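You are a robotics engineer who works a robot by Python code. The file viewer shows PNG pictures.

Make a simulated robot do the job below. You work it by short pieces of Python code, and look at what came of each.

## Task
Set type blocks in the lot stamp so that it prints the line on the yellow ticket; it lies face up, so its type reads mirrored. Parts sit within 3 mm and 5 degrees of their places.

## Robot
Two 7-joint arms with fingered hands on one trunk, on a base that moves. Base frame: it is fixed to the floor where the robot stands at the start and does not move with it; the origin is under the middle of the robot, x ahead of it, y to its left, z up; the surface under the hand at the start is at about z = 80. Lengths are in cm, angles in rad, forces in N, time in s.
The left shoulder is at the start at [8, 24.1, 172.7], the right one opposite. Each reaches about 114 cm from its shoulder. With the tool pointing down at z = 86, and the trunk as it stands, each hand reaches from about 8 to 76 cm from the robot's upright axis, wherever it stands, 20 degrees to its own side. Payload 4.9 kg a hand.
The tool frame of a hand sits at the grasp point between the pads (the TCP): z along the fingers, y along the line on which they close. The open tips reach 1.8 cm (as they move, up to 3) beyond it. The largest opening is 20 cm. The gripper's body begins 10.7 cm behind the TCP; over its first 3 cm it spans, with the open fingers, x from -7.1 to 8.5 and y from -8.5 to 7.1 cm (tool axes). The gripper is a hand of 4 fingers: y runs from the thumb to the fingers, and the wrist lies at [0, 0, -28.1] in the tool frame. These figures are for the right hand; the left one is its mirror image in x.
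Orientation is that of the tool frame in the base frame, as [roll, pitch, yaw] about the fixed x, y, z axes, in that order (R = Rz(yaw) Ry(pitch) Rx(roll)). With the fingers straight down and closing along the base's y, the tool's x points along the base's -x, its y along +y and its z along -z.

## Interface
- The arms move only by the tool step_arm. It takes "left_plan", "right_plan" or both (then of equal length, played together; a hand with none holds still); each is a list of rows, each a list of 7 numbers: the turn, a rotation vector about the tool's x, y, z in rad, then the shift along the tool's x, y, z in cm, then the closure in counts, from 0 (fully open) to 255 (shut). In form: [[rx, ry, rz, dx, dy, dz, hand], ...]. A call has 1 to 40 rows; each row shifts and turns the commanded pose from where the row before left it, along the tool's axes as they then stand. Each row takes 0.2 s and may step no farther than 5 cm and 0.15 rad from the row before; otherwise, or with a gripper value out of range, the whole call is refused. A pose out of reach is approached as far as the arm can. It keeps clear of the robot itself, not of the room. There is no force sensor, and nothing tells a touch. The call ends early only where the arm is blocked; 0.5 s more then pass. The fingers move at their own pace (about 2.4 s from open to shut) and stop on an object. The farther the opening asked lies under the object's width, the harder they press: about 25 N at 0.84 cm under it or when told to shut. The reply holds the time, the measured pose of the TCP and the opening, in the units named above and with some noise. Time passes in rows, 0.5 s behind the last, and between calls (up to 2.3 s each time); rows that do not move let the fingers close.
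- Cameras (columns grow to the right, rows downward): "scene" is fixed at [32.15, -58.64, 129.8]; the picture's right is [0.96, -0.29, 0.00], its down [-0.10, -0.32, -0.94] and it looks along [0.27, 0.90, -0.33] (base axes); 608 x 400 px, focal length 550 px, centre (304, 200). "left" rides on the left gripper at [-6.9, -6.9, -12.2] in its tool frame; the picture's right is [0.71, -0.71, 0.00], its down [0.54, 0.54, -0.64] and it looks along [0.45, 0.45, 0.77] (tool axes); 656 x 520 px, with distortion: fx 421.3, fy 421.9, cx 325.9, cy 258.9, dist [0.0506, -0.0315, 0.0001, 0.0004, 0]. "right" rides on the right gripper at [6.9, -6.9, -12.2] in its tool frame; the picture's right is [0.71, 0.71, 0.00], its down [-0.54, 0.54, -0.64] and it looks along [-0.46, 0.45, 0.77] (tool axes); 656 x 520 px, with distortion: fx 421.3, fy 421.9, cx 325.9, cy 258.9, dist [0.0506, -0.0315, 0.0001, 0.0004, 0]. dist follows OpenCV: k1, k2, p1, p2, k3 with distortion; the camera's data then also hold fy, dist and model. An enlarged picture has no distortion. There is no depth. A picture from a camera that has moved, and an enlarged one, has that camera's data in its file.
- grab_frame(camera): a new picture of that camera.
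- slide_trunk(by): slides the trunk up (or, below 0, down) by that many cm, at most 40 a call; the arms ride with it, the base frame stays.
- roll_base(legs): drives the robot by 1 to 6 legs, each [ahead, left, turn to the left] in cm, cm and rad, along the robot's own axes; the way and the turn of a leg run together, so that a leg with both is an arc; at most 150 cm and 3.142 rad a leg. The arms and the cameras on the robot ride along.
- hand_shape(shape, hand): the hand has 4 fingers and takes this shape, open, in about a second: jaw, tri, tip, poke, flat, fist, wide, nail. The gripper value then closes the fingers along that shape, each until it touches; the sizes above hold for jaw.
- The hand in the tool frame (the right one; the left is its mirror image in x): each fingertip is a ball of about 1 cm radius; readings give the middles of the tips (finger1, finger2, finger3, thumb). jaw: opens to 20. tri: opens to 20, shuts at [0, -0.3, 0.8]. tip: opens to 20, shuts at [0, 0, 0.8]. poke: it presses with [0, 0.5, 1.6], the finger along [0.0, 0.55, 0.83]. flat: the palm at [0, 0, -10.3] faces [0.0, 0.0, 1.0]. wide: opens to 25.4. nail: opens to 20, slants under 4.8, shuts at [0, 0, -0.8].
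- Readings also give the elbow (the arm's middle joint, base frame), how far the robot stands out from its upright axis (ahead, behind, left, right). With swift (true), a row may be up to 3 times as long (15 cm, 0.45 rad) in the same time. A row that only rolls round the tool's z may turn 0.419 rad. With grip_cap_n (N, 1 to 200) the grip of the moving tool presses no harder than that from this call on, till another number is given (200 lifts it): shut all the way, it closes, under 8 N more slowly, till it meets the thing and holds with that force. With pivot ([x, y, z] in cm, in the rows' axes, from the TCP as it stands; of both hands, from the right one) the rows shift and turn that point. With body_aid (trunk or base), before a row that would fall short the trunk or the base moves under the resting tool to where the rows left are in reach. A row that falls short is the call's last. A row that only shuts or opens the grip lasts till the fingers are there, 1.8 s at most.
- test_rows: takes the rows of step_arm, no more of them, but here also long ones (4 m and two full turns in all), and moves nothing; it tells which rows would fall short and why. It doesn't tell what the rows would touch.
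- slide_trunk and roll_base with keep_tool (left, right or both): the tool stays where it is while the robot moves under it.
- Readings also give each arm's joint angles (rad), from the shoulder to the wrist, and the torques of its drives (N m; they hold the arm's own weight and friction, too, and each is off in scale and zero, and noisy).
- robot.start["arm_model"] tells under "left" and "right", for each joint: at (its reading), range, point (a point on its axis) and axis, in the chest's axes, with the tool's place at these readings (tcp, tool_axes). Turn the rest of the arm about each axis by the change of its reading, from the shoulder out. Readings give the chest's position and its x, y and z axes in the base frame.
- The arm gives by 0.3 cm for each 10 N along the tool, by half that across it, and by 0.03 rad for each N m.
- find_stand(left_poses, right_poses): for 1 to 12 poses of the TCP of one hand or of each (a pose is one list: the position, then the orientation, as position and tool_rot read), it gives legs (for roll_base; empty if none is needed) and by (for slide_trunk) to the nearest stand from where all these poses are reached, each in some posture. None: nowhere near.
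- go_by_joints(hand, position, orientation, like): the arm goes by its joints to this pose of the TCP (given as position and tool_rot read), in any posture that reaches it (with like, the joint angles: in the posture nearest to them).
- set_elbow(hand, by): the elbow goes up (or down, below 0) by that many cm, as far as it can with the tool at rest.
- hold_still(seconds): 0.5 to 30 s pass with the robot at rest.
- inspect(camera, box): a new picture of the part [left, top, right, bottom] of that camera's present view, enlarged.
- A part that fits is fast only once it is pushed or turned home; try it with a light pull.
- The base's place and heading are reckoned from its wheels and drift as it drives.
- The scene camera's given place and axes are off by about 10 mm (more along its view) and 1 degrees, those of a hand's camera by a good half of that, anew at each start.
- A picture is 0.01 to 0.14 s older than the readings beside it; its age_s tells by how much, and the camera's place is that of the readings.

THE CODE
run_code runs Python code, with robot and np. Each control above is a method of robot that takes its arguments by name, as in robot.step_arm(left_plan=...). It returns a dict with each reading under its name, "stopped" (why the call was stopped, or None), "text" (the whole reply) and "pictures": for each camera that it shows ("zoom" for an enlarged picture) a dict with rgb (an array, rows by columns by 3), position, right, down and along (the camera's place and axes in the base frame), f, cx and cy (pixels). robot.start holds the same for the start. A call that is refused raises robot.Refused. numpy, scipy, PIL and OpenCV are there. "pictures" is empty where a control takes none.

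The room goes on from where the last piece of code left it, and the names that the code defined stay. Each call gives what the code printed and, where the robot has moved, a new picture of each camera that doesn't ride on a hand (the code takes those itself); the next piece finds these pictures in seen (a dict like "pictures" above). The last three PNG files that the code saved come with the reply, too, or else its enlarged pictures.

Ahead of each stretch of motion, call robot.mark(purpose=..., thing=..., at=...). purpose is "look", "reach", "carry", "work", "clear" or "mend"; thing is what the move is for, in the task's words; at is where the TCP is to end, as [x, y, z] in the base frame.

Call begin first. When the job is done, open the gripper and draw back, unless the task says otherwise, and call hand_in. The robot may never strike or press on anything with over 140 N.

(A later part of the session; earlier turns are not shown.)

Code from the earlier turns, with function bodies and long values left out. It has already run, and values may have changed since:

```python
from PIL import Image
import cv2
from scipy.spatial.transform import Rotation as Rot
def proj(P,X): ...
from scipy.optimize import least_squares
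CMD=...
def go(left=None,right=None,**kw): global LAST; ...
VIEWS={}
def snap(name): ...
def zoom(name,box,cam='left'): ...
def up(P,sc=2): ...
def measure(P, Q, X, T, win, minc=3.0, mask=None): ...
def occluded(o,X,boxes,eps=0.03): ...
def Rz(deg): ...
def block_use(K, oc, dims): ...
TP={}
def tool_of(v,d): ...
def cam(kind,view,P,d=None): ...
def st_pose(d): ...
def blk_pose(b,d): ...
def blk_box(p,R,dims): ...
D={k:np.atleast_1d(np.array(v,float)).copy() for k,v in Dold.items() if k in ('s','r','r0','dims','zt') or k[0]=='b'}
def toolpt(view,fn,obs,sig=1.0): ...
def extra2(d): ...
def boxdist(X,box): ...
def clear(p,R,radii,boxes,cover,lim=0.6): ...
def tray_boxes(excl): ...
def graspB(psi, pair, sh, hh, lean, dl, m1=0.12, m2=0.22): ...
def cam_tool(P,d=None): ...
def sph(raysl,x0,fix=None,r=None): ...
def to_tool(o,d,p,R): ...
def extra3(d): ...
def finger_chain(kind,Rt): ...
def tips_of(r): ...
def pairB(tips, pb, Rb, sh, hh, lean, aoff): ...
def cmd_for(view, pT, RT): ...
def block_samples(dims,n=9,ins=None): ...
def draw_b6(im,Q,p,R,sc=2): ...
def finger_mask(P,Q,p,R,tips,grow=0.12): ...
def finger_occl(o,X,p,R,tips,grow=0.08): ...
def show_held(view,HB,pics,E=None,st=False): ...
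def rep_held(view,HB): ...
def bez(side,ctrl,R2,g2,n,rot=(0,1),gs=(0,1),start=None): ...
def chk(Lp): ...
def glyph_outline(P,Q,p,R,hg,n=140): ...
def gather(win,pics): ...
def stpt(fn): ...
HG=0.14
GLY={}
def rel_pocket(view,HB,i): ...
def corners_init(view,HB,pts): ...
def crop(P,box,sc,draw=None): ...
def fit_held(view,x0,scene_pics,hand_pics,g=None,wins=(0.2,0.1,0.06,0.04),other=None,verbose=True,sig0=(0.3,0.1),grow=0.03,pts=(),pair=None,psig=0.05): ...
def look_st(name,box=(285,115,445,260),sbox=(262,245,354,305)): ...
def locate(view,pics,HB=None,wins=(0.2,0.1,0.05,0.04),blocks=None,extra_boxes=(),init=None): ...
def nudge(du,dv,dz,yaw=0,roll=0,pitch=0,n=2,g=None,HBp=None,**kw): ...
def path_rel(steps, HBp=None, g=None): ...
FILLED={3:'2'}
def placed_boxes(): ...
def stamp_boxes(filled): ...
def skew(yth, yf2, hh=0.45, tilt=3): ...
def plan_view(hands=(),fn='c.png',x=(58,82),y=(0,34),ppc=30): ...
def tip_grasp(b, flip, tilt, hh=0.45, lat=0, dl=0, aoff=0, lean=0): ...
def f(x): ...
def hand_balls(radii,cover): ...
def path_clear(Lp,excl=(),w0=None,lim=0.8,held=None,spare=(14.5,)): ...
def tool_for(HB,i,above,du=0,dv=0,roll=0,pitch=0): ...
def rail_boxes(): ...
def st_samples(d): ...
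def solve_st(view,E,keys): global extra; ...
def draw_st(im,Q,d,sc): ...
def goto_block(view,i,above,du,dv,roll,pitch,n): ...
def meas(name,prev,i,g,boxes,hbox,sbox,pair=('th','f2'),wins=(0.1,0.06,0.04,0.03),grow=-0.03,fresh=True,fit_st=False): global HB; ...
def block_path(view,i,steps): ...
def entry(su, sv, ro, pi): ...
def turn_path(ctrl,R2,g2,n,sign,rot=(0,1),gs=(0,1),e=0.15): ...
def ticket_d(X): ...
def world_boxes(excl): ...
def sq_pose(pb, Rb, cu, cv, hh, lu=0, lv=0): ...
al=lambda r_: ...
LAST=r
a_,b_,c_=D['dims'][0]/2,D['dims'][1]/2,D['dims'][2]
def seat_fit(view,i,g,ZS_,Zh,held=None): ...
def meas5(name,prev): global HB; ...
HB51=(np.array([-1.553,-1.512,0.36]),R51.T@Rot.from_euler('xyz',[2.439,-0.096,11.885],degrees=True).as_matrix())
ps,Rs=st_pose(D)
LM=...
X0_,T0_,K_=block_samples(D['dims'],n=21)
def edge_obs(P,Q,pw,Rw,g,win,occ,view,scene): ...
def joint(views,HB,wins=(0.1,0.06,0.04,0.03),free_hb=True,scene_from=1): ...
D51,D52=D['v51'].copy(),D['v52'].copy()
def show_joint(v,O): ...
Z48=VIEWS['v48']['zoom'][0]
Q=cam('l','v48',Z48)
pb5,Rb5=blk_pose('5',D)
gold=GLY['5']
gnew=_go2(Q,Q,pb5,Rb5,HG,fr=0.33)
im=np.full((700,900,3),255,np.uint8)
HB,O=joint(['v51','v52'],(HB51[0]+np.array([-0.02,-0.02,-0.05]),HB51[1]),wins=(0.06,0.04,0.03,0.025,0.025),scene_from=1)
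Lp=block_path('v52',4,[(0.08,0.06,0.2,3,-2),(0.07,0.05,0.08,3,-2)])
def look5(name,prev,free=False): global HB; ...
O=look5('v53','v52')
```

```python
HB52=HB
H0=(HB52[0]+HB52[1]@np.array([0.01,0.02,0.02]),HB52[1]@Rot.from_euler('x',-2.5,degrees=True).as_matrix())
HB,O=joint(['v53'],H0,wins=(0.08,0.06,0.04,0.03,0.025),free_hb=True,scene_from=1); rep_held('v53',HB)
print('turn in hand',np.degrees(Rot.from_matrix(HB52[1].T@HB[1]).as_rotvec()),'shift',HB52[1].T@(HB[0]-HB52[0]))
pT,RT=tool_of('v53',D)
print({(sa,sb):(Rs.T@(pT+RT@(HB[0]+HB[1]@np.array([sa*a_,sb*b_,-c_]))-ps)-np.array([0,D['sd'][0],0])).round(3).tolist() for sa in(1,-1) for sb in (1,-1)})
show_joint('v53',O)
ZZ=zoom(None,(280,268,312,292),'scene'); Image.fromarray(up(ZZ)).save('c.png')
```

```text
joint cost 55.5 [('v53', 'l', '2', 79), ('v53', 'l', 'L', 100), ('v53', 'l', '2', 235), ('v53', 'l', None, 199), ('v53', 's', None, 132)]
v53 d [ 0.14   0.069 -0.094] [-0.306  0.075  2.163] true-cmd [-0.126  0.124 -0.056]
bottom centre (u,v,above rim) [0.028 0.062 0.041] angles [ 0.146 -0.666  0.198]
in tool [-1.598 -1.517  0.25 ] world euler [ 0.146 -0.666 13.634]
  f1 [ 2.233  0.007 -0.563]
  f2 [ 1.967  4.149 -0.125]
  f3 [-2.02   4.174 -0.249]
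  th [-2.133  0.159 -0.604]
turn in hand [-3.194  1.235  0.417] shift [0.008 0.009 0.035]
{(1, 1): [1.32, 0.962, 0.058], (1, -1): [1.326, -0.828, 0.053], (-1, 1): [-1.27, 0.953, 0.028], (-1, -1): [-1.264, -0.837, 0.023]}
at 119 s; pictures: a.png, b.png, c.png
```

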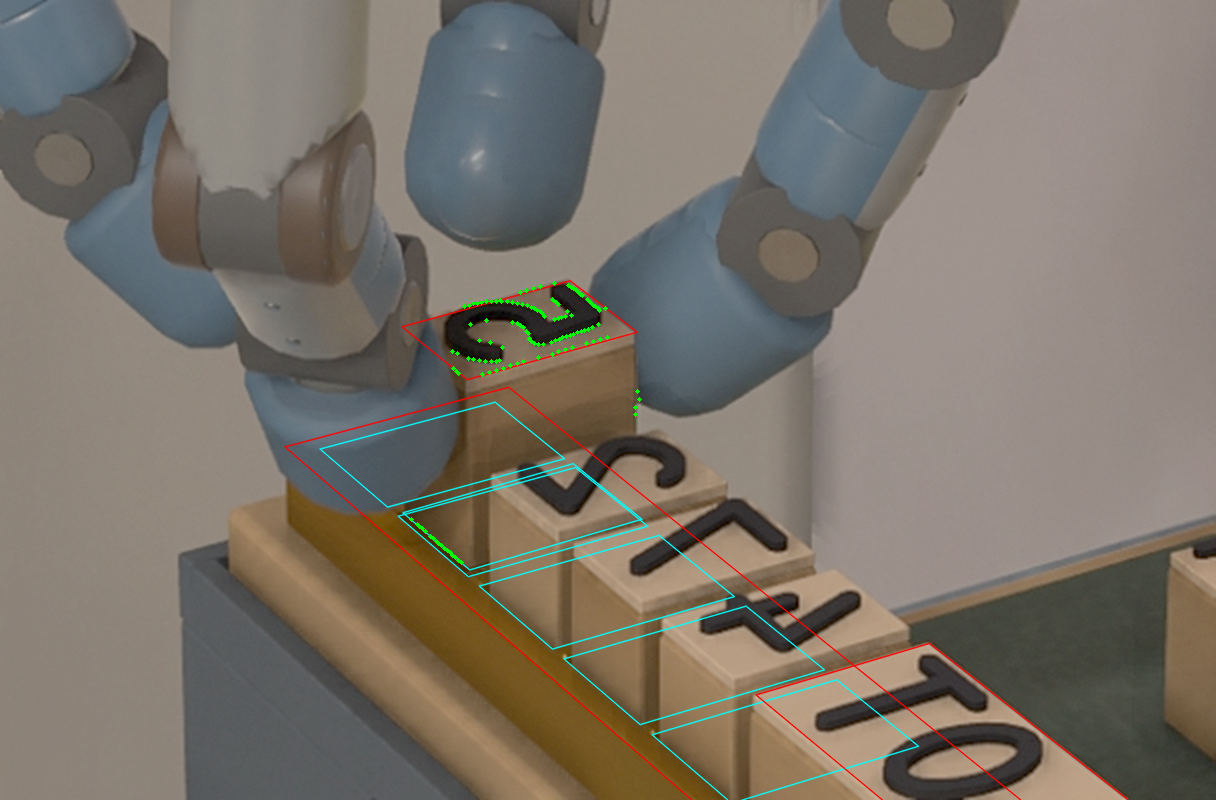

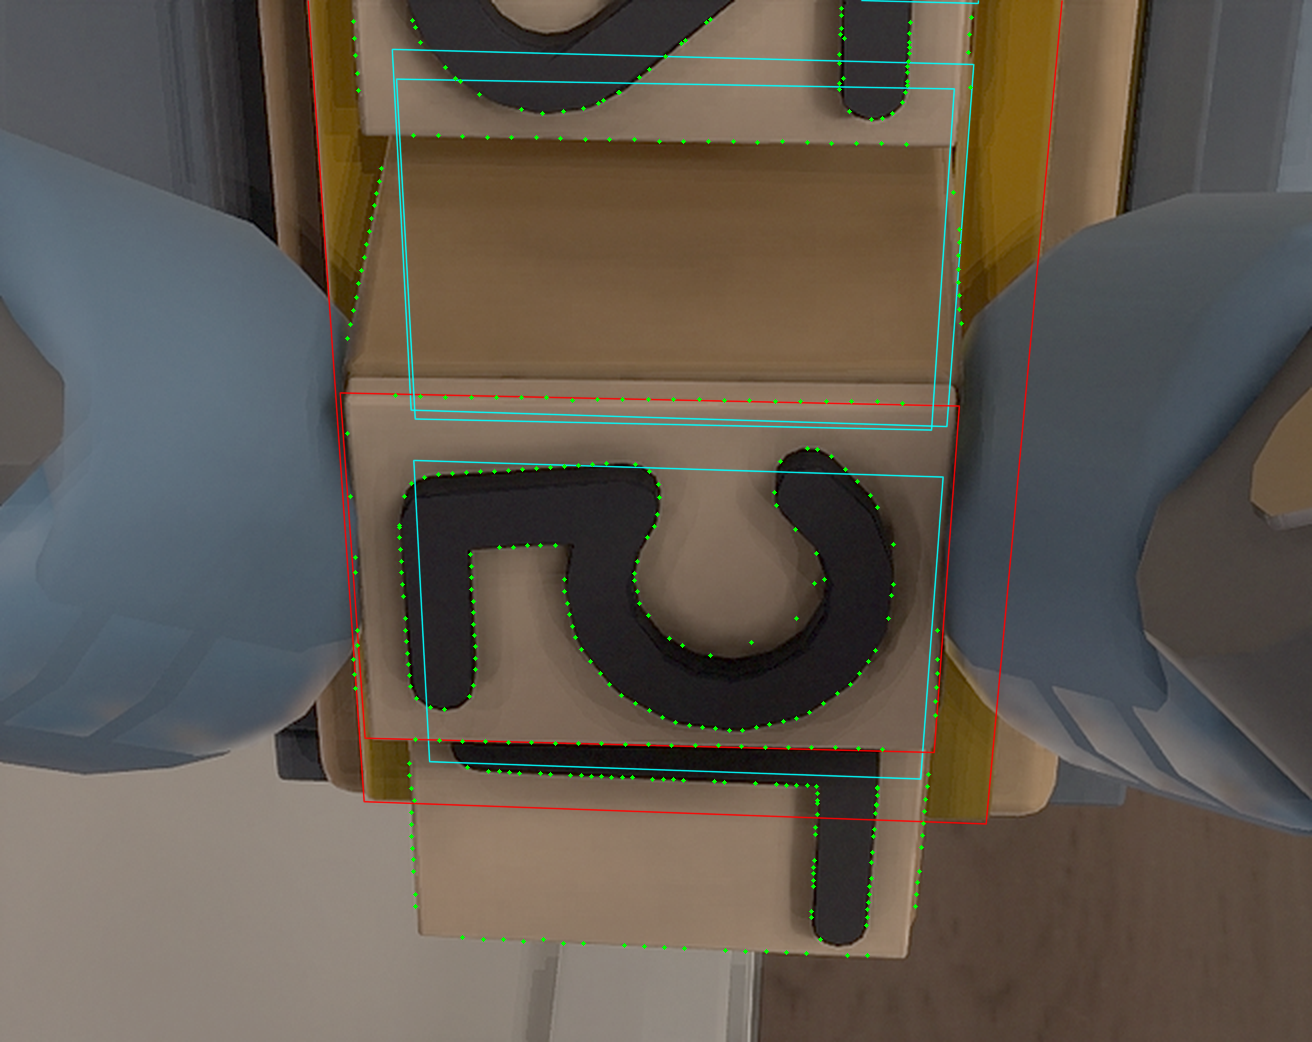

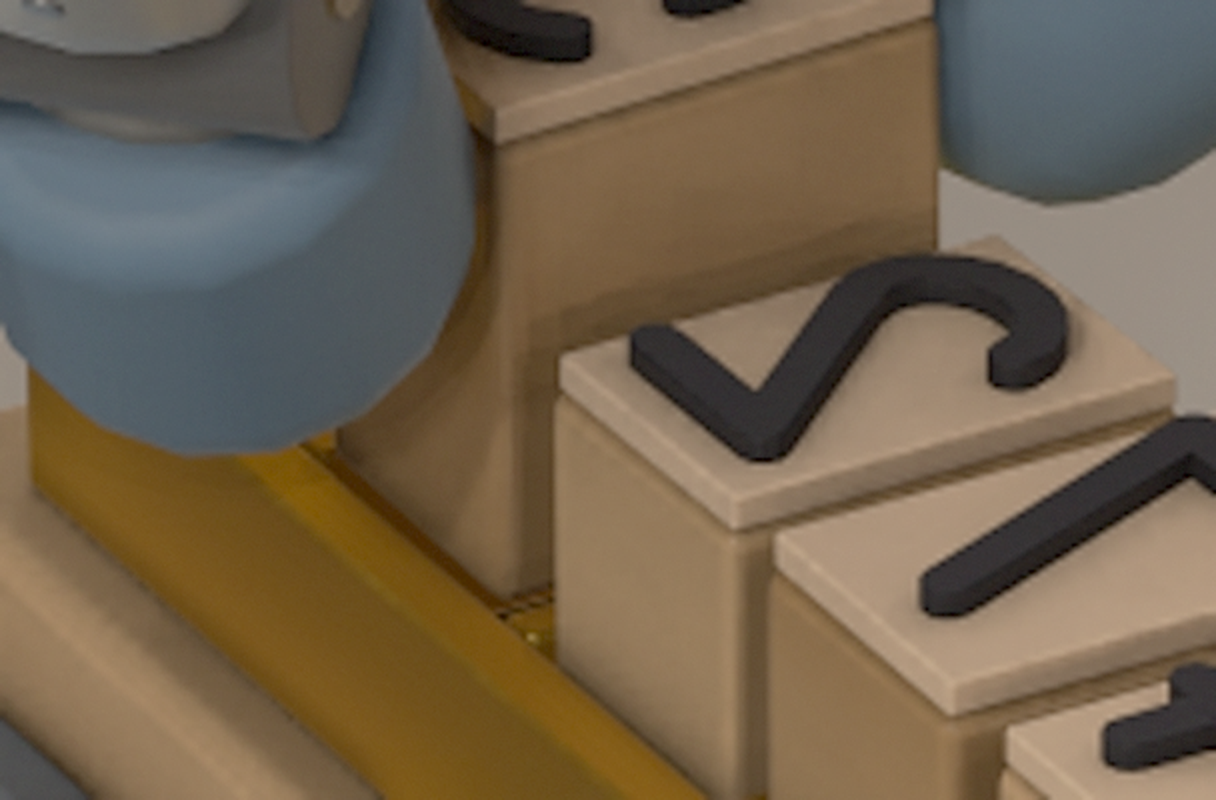

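```python
Lp=block_path('v53',4,[(0.03,0.04,0.06,1.6,-1.3),(0.025,0.0,0.02,3,-1.8),(0.0,-0.05,-0.05,3,-1.8),(-0.02,-0.08,-0.13,3,-1.8),(-0.02,-0.07,-0.24,3,-1.8)])
Lp=[(p+np.array([0,0.02,0]),R,g) for p,R,g in Lp]
r=go(left=Lp)
HB53=HB
O=look5('v54','v53',free=True); rep_held('v54',HB)
print('turn in hand',np.degrees(Rot.from_matrix(HB53[1].T@HB[1]).as_rotvec()),'shift',HB53[1].T@(HB[0]-HB53[0]))
ZZ=zoom(None,(280,268,312,292),'scene'); Image.fromarray(up(ZZ)).save('c.png')
```

```text
t 119.9 stopped None pos [52.79, 19.22, 92.16] err [-0.257 -0.156  0.037] roterr(mrad) [-0.216 -4.299  0.255] w 4.03
 tips [[-3.08, 0.01, 0.74], [-0.07, 2.78, 0.8], [2.77, -0.02, 0.75], [0.01, -2.96, 0.77]]  q [-0.079, -0.028, -0.119, 1.829, -0.155, -1.777, 1.189]  tau [-0.99, 13.45, -1.31, 12.96, -0.34, 0.18, 0.23] chest [0.63, -0.06, 159.7]
cam in tool [ -6.863  -6.749 -12.36 ] [0.4528, 0.4541, 0.7673]
joint cost 53.0 [('v54', 'l', '2', 175), ('v54', 'l', 'L', 133), ('v54', 'l', '2', 263), ('v54', 'l', None, 183), ('v54', 's', None, 30)]
v54 d [ 0.134  0.125 -0.1  ] [-0.277  0.005  1.814] true-cmd [-0.09   0.012  0.008]
bottom centre (u,v,above rim) [ 0.03   0.084 -0.194] angles [ 6.694 -2.926  1.123]
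in tool [-1.533 -1.483  0.304] world euler [ 6.694 -2.926 14.56 ]
  f1 [ 2.16  -0.065 -0.377]
  f2 [ 2.052  4.024 -0.395]
  f3 [-1.935  4.112 -0.455]
  th [-2.121  0.084 -0.524]
turn in hand [ 4.024 -0.985  0.981] shift [-0.02   0.073 -0.049]
at 120 s; pictures: scene, a.png, b.png, c.png
```

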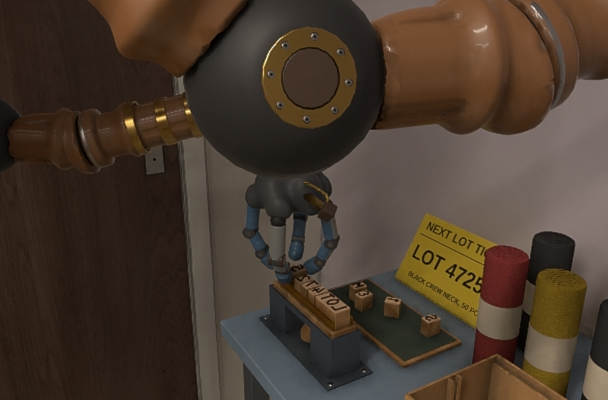

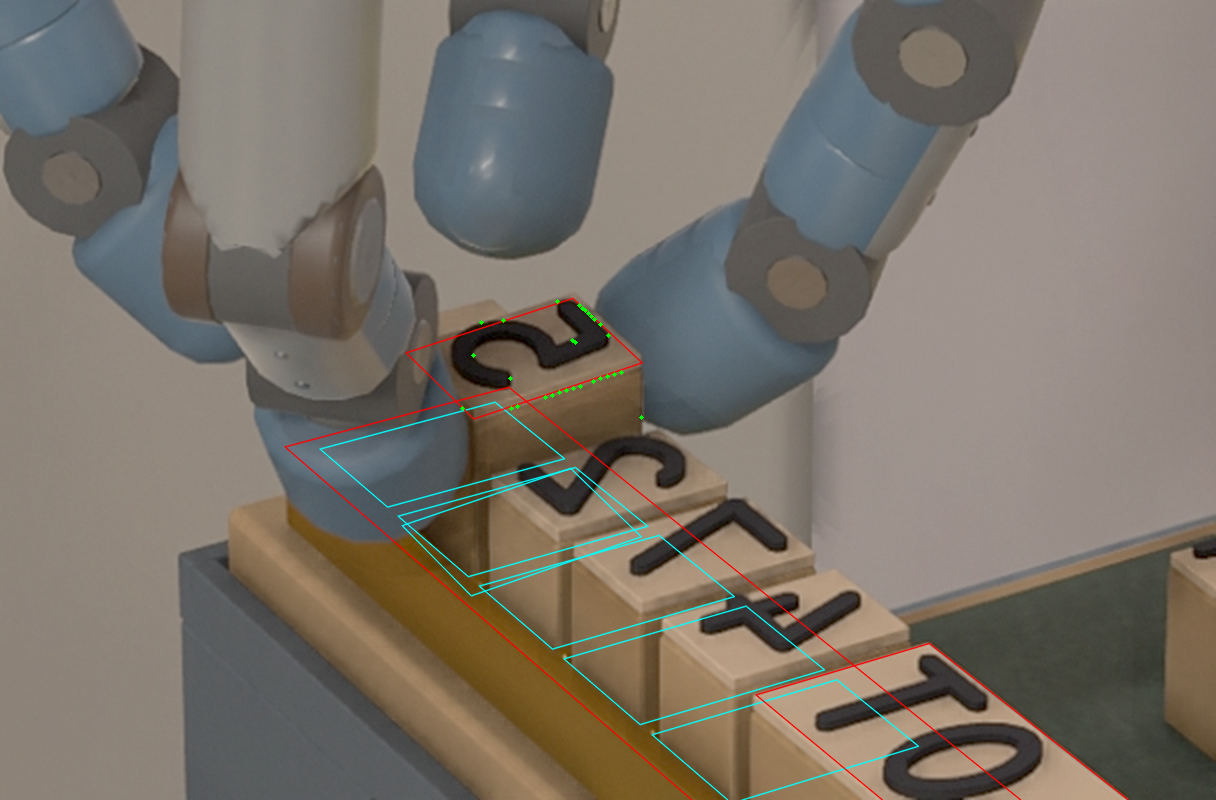

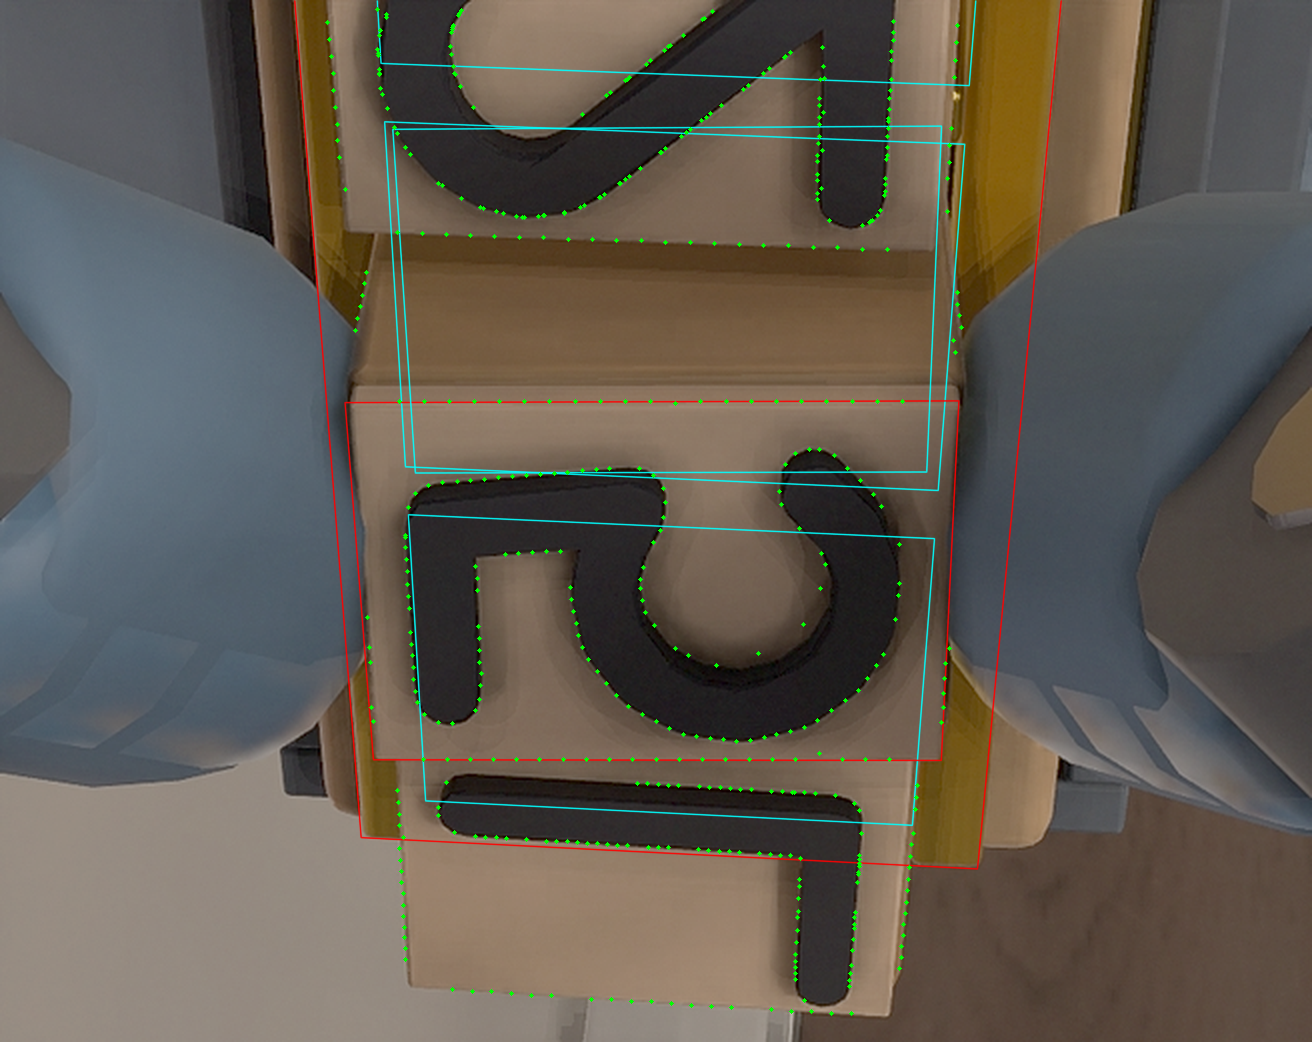

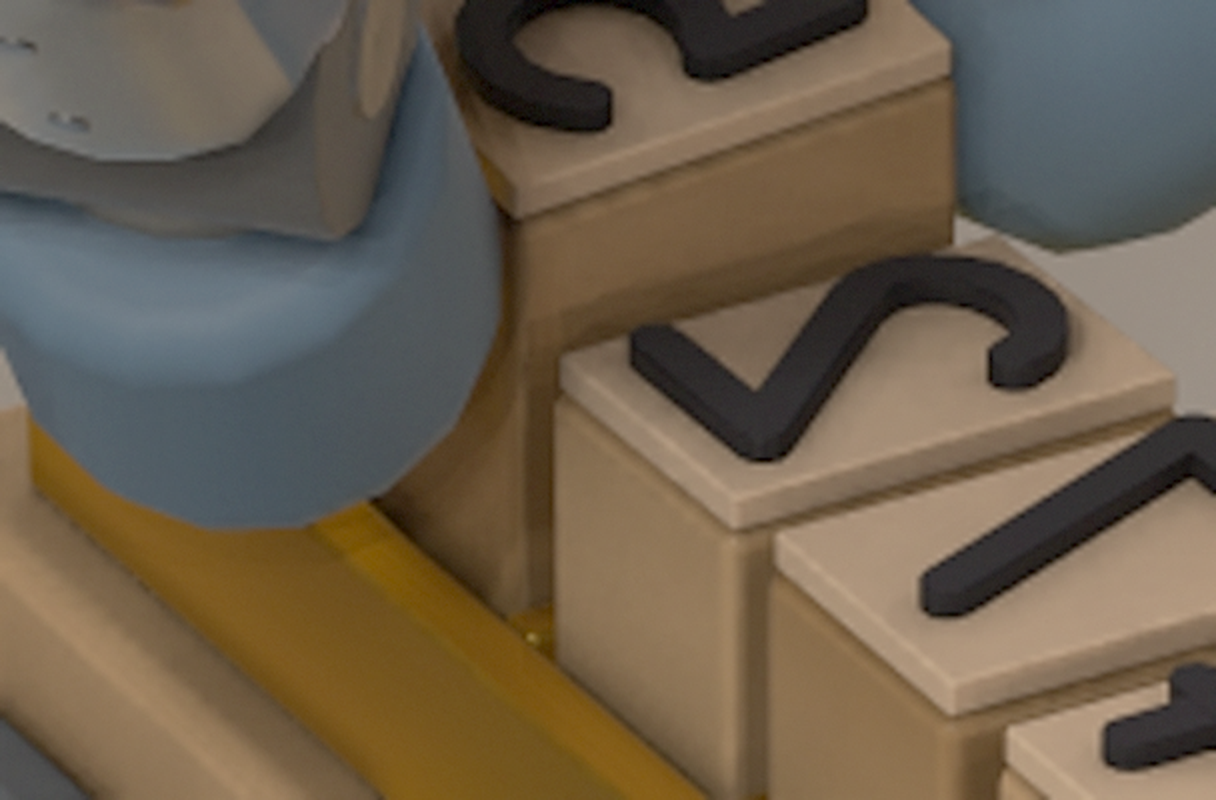

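```python
V=VIEWS['v54']; ZT=zoom(None,(286,256,314,282),'scene'); Qz=cam('s',None,ZZ); Qh=cam('l','v54',V['Z'])
H0=corners_init('v54',HB,[(Qz,[-a_,-b_,0],(515,188)),(Qz,[a_,-b_,0],(950,47)),(Qh,[a_,-b_,0],(351,402)),(Qh,[-a_,-b_,0],(960,402)),(Qh,[a_,b_,0],(375,759)),(Qh,[-a_,b_,0],(944,760))])
rel_pocket('v54',H0,4)
HB,O=joint(['v54'],H0,wins=(0.05,0.04,0.03,0.025),free_hb=True,scene_from=0); rep_held('v54',HB)
pT,RT=tool_of('v54',D)
print({(sa,sb):(Rs.T@(pT+RT@(HB[0]+HB[1]@np.array([sa*a_,sb*b_,-c_]))-ps)-np.array([0,D['sd'][0],0])).round(3).tolist() for sa in(1,-1) for sb in (1,-1)})
show_joint('v54',O)
im=up(ZT); draw_b6(im,cam('s',None,ZT),pT+RT@HB[0],RT@HB[1]); Image.fromarray(im).save('c.png')
```

```text
init [ 0.008 -0.009 -0.026  0.07  -0.041 -0.01 ] [-1.9  2.2  3.7  1.9 -7.1  1.8  4.3  2.  -0.9 -0.8  4.   0.6]
bottom centre (u,v,above rim) [-0.037 -0.136 -0.188] angles [ 2.164 -1.73   1.685]
joint cost 45.7 [('v54', 'l', '2', 158), ('v54', 'l', 'L', 124), ('v54', 'l', '2', 238), ('v54', 'l', None, 171), ('v54', 's', None, 26)]
v54 d [ 0.134  0.125 -0.1  ] [-0.277 -0.027  1.791] true-cmd [-0.09   0.012  0.008]
bottom centre (u,v,above rim) [-0.     0.062 -0.181] angles [ 6.468 -2.367  1.546]
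in tool [-1.539 -1.49   0.287] world euler [ 6.468 -2.367 14.983]
  f1 [ 2.165 -0.068 -0.371]
  f2 [ 2.083  4.022 -0.375]
  f3 [-1.903  4.134 -0.477]
  th [-2.113  0.108 -0.563]
{(1, 1): [1.265, 0.986, -0.026], (1, -1): [1.321, -0.792, -0.228], (-1, 1): [-1.322, 0.916, -0.133], (-1, -1): [-1.266, -0.862, -0.335]}
at 120 s; pictures: a.png, b.png, c.png
```

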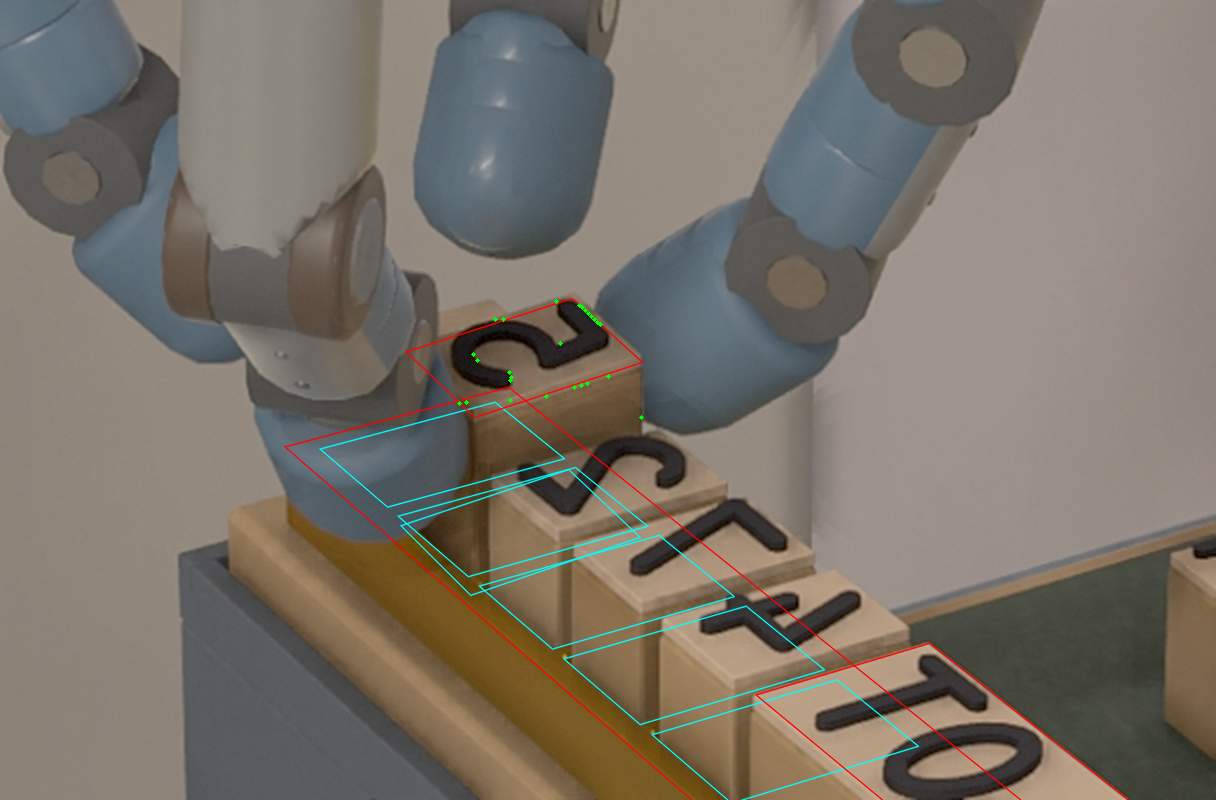

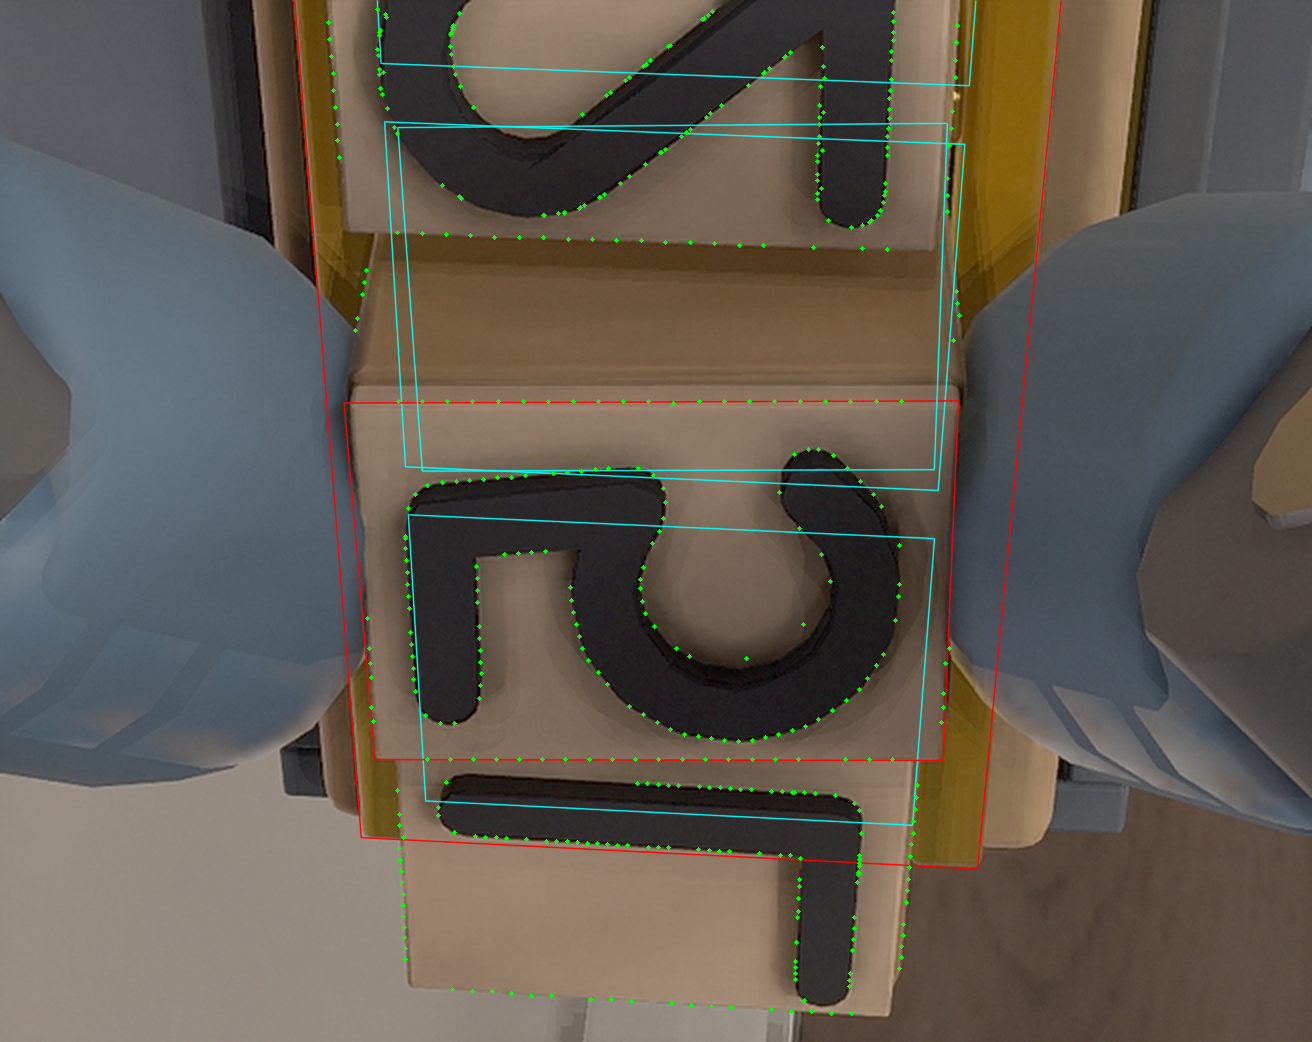

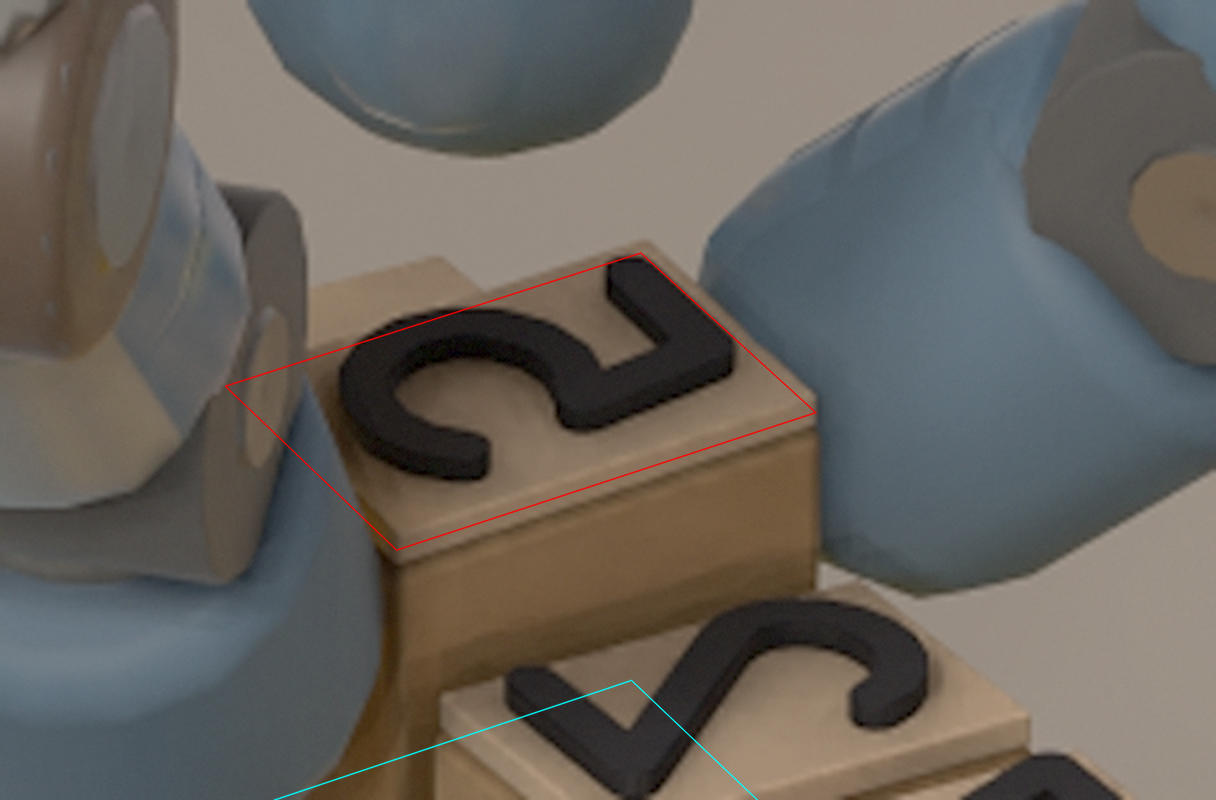

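```python
ZC=zoom(None,(287,279,301,290),'scene')
def crop_like(P,box,out=(600,470)):
    # resample picture P at the scene pixels of box
    S=seen['scene']; xs=np.linspace(box[0],box[2],out[0]); ys=np.linspace(box[1],box[3],out[1]); gx,gy=np.meshgrid(xs,ys)
    d=(gx[...,None]-S['cx'])/S['f']*np.array(S['right'])+(gy[...,None]-S['cy'])/S['f']*np.array(S['down'])+np.array(S['along'])
    u=d@np.array(P['right'])/(d@np.array(P['along']))*P['f']+P['cx']; v=d@np.array(P['down'])/(d@np.array(P['along']))*P['f']+P['cy']
    im=cv2.remap(P['rgb'],u.astype(np.float32),v.astype(np.float32),cv2.INTER_CUBIC); return (255*np.clip(im/170.,0,1)**0.7).astype(np.uint8)
bx=(286,279,301,291)
ims=[crop_like(P,bx) for P in (VIEWS['v50']['ZS'] if 'ZS' in VIEWS['v50'] else VIEWS['v51']['ZS'],VIEWS['v52']['ZS'],VIEWS['v53']['ZS'],ZC)]
Image.fromarray(np.vstack([np.hstack(ims[:2]),np.hstack(ims[2:])])).save('a.png')
```

```text
at 120 s; pictures: a.png
```

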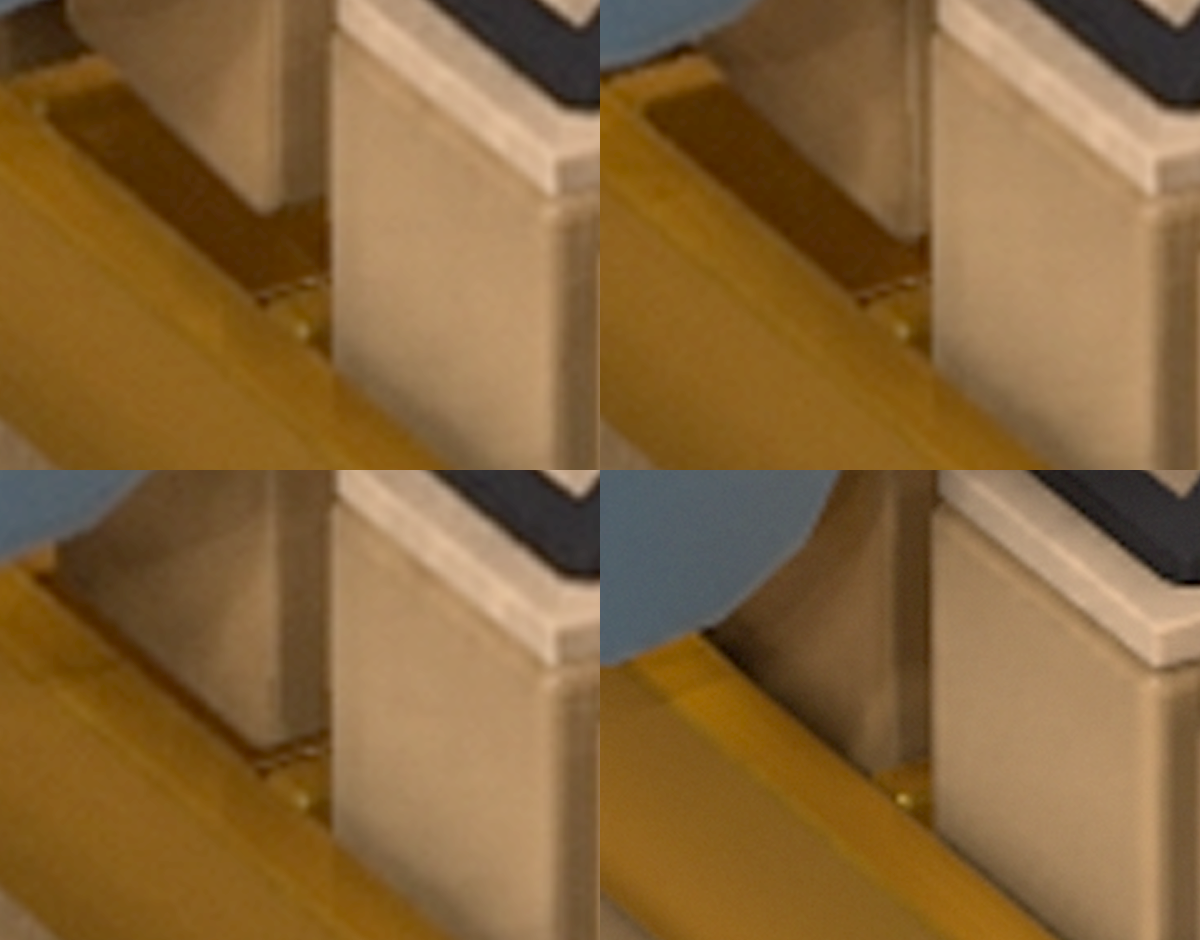

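```python
pT,RT=tool_of('v54',D); tp=tips_of(LAST); piv=pT+RT@(tp['th']+tp['f1'])/2
def nudge(view,piv,steps):
    pT,RT=tool_of(view,D); out=[]
    for du,dv,dz,ro,pi_,ya in steps:
        Rr=Rs@Rot.from_euler('xyz',[ro,pi_,ya],degrees=True).as_matrix()@Rs.T
        pc,Rc=cmd_for(view,piv+Rs@np.array([du,dv,dz])+Rr@(pT-piv),Rr@RT); out.append((pc,Rc,CMD['left'][2]))
    return out
Lp=nudge('v54',piv,[(-0.03,0,0.09,0,0,-0.8),(-0.04,0,0.08,0,0,-1.3),(-0.03,0.0,-0.03,0,0.2,-1.3),(-0.02,0.03,-0.15,0,0.5,-1.1),(0,0.06,-0.25,0,0.8,-1.0)])
r=go(left=Lp)
HB54=HB
O=look5('v55','v54',free=True); rep_held('v55',HB)
ZZ=zoom(None,(280,264,316,292),'scene'); pT,RT=tool_of('v55',D); im=up(ZZ); draw_b6(im,cam('s',None,ZZ),pT+RT@HB[0],RT@HB[1]); Image.fromarray(im).save('c.png')
```

```text
t 121.1 stopped None pos [52.81, 19.23, 91.96] err [-0.271 -0.218  0.085] roterr(mrad) [ 1.878 -7.969 -3.043] w 4.03
 tips [[-3.08, 0.01, 0.74], [-0.07, 2.78, 0.8], [2.77, -0.02, 0.75], [0.01, -2.96, 0.77]]  q [-0.079, -0.024, -0.119, 1.817, -0.155, -1.778, 1.168]  tau [-0.57, 12.83, -0.61, 13.83, -0.3, 0.16, 0.13] chest [0.66, -0.07, 159.7]
cam in tool [ -7.003  -6.73  -12.038] [0.4541, 0.4566, 0.765]
joint cost 78.8 [('v55', 'l', '2', 191), ('v55', 'l', 'L', 152), ('v55', 'l', '2', 263), ('v55', 'l', None, 175), ('v55', 's', None, 50)]
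v55 d [ 0.046  0.157 -0.048] [-0.301 -0.066  2.246] true-cmd [-0.12  -0.004 -0.032]
bottom centre (u,v,above rim) [-0.093  0.091 -0.483] angles [ 5.869 -1.029  1.11 ]
in tool [-1.533 -1.487  0.289] world euler [ 5.869 -1.029 14.547]
  f1 [ 2.171 -0.094 -0.337]
  f2 [ 2.134  3.997 -0.287]
  f3 [-1.848  4.155 -0.448]
  th [-2.101  0.133 -0.592]
at 121 s; pictures: scene, a.png, b.png, c.png
```

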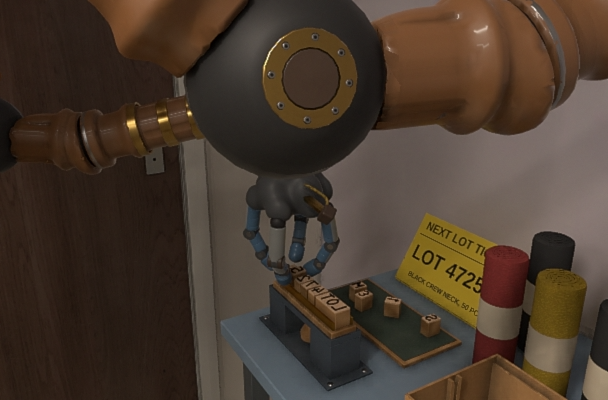

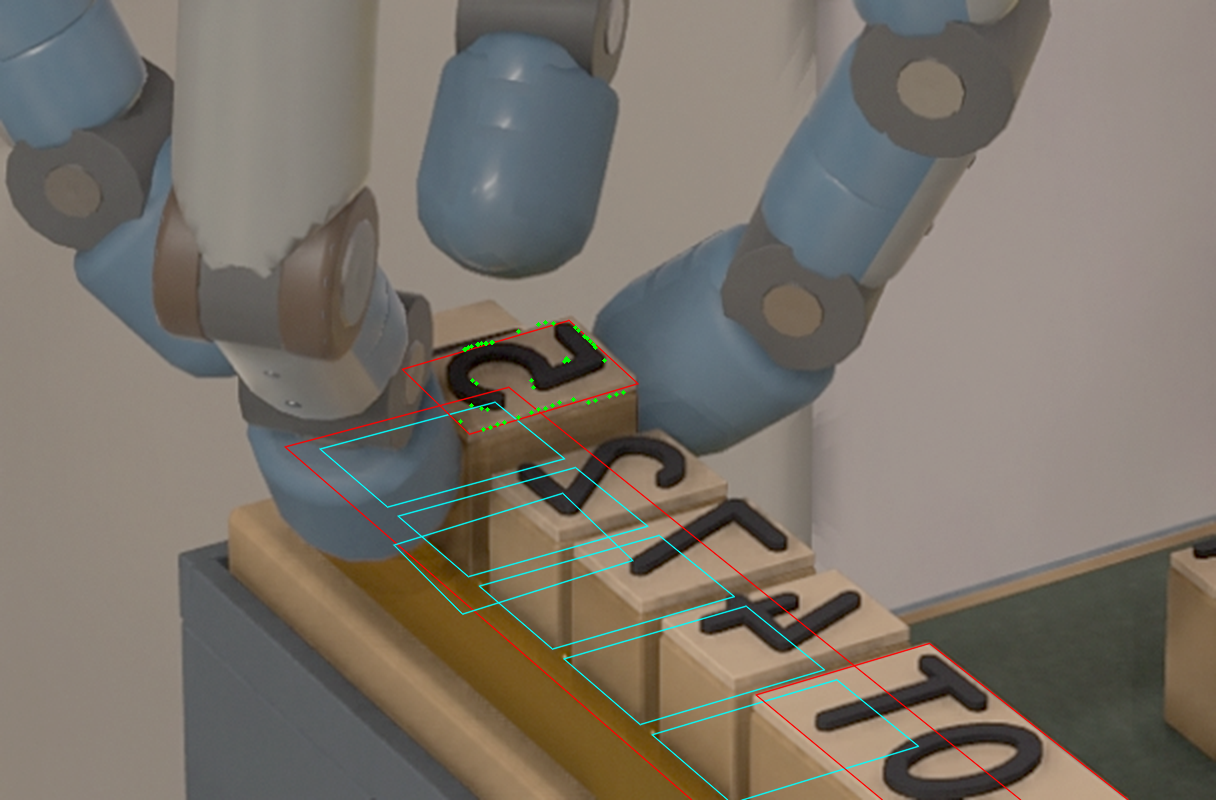

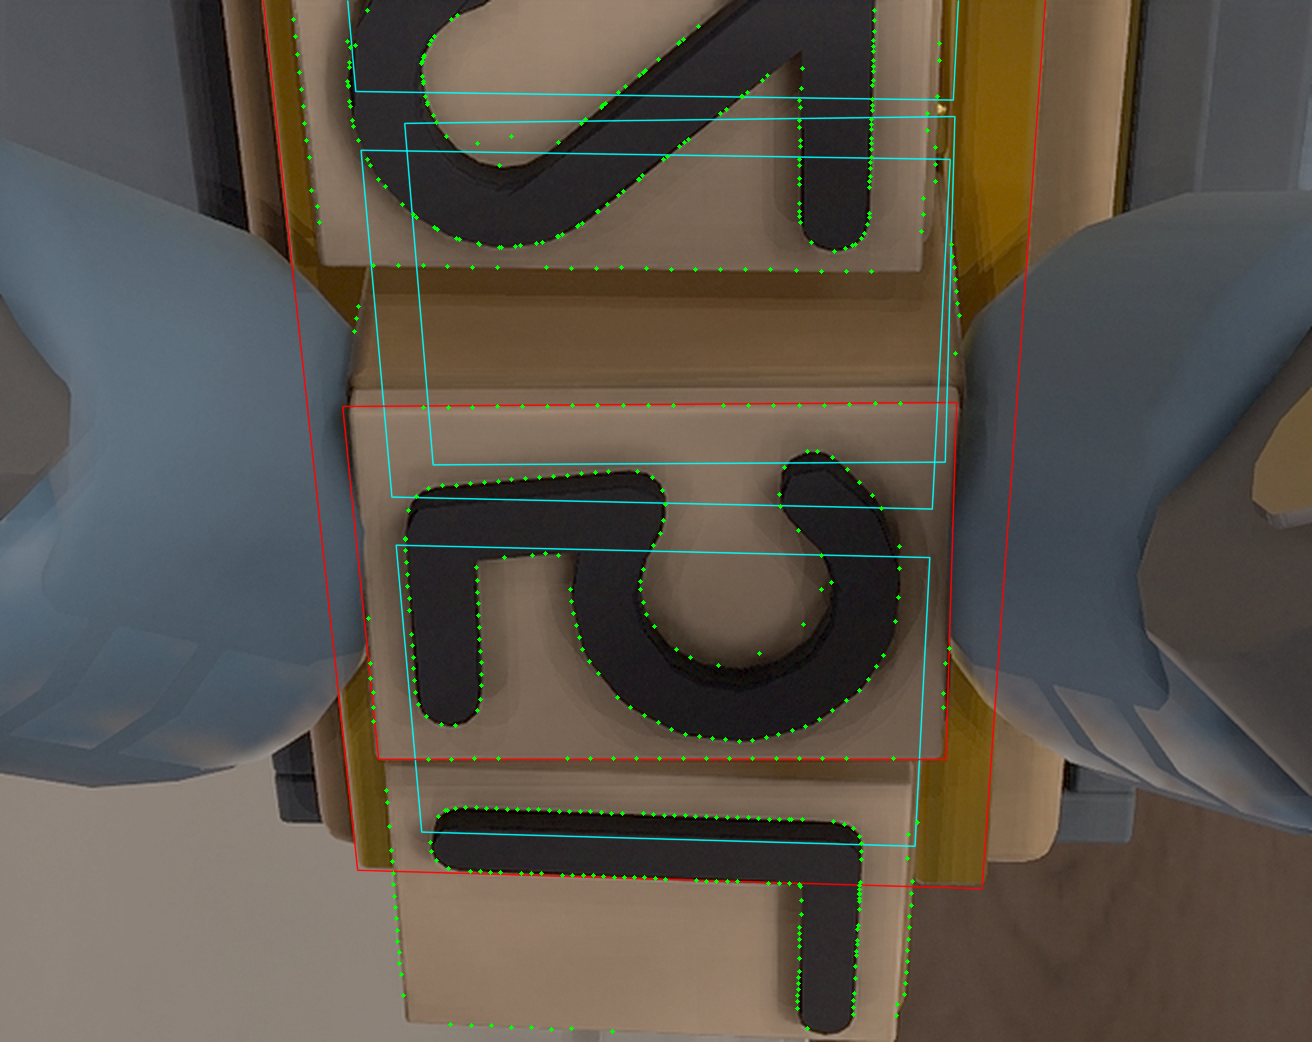

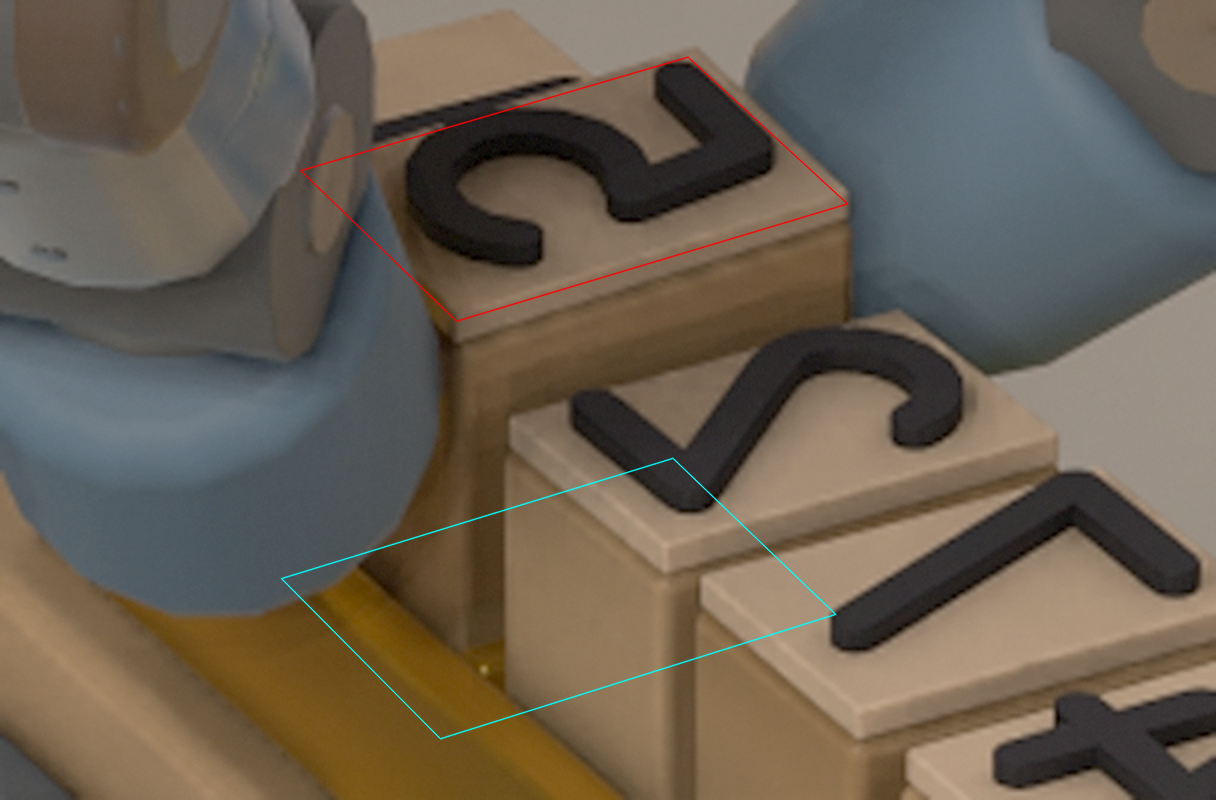

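```python
pT,RT=tool_of('v55',D); tp=tips_of(LAST); piv=pT+RT@(tp['th']+tp['f1'])/2
Lp=nudge('v55',piv,[(0.05,0.08,-0.08,-2,0.6,-0.3),(0.09,0.13,-0.22,-3.6,1.1,-0.6),(0.11,0.16,-0.42,-4.5,1.5,-0.8),(0.12,0.17,-0.63,-5,1.6,-0.8)])
pc0,Rc0=VIEWS['v55']['cmd']
for q,Rq,_ in Lp: print(clear(q+(pT-pc0),Rq@Rc0.T@RT,{'f1':3.08,'f2':2.78,'f3':2.77,'th':2.96},stamp_boxes(list(FILLED)),False,0.6))
r=go(left=Lp)
O=look5('v56','v55',free=True); rep_held('v56',HB)
ZZ=zoom(None,(280,264,316,292),'scene'); pT,RT=tool_of('v56',D); im=up(ZZ); draw_b6(im,cam('s',None,ZZ),pT+RT@HB[0],RT@HB[1]); Image.fromarray(im).save('c.png')
```

```text
{'f1-p3': 0.38, 'f2-p5': 0.18, 'f3-p5': 0.21, 'th-rails': 0.59, 'th-p3': 0.56, 'th-p5': 0.51}
{'f1-p3': 0.41, 'f2-p5': 0.2, 'f3-p5': 0.22, 'th-rails': 0.46, 'th-p3': 0.57, 'th-p5': 0.45}
{'f1-rails': 0.45, 'f1-p3': 0.43, 'f1-p5': 0.6, 'f2-p5': 0.24, 'f3-p5': 0.24, 'th-rails': 0.27, 'th-p3': 0.59, 'th-p5': 0.41}
{'f1-rails': 0.25, 'f1-p3': 0.45, 'f1-p5': 0.59, 'f2-rails': 0.52, 'f2-p5': 0.25, 'f3-rails': 0.4, 'f3-p5': 0.24, 'th-rails': 0.07, 'th-p3': 0.59, 'th-p5': 0.39}
t 122.2 stopped None pos [52.93, 19.64, 91.16] err [-0.26  -0.093  0.093] roterr(mrad) [ 6.021  2.176 -0.684] w 4.0
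 tips [[-2.97, 0.17, 0.8], [-0.07, 2.78, 0.8], [2.77, -0.02, 0.75], [0.01, -2.96, 0.77]]  q [-0.047, -0.024, -0.087, 1.803, -0.061, -1.759, 1.117]  tau [-1.02, 12.84, -0.77, 13.51, -0.02, 0.07, 0.12] chest [0.65, -0.06, 159.7]
cam in tool [ -6.943  -6.704 -12.057] [0.4533, 0.4536, 0.7673]
joint cost 57.0 [('v56', 'l', '2', 206), ('v56', 'l', 'L', 126), ('v56', 'l', '2', 280), ('v56', 'l', None, 166), ('v56', 's', None, 26)]
v56 d [ 0.049  0.037 -0.113] [-0.263  0.035  2.013] true-cmd [-0.131 -0.004 -0.105]
bottom centre (u,v,above rim) [-0.019  0.087 -1.257] angles [ 0.406  0.642 -0.593]
in tool [-1.521 -1.445  0.343] world euler [ 0.407  0.642 12.844]
  f1 [ 2.186  0.107 -0.357]
  f2 [ 2.027  4.002 -0.203]
  f3 [-1.958  4.083 -0.325]
  th [-2.133  0.059 -0.519]
at 122 s; pictures: scene, a.png, b.png, c.png
```

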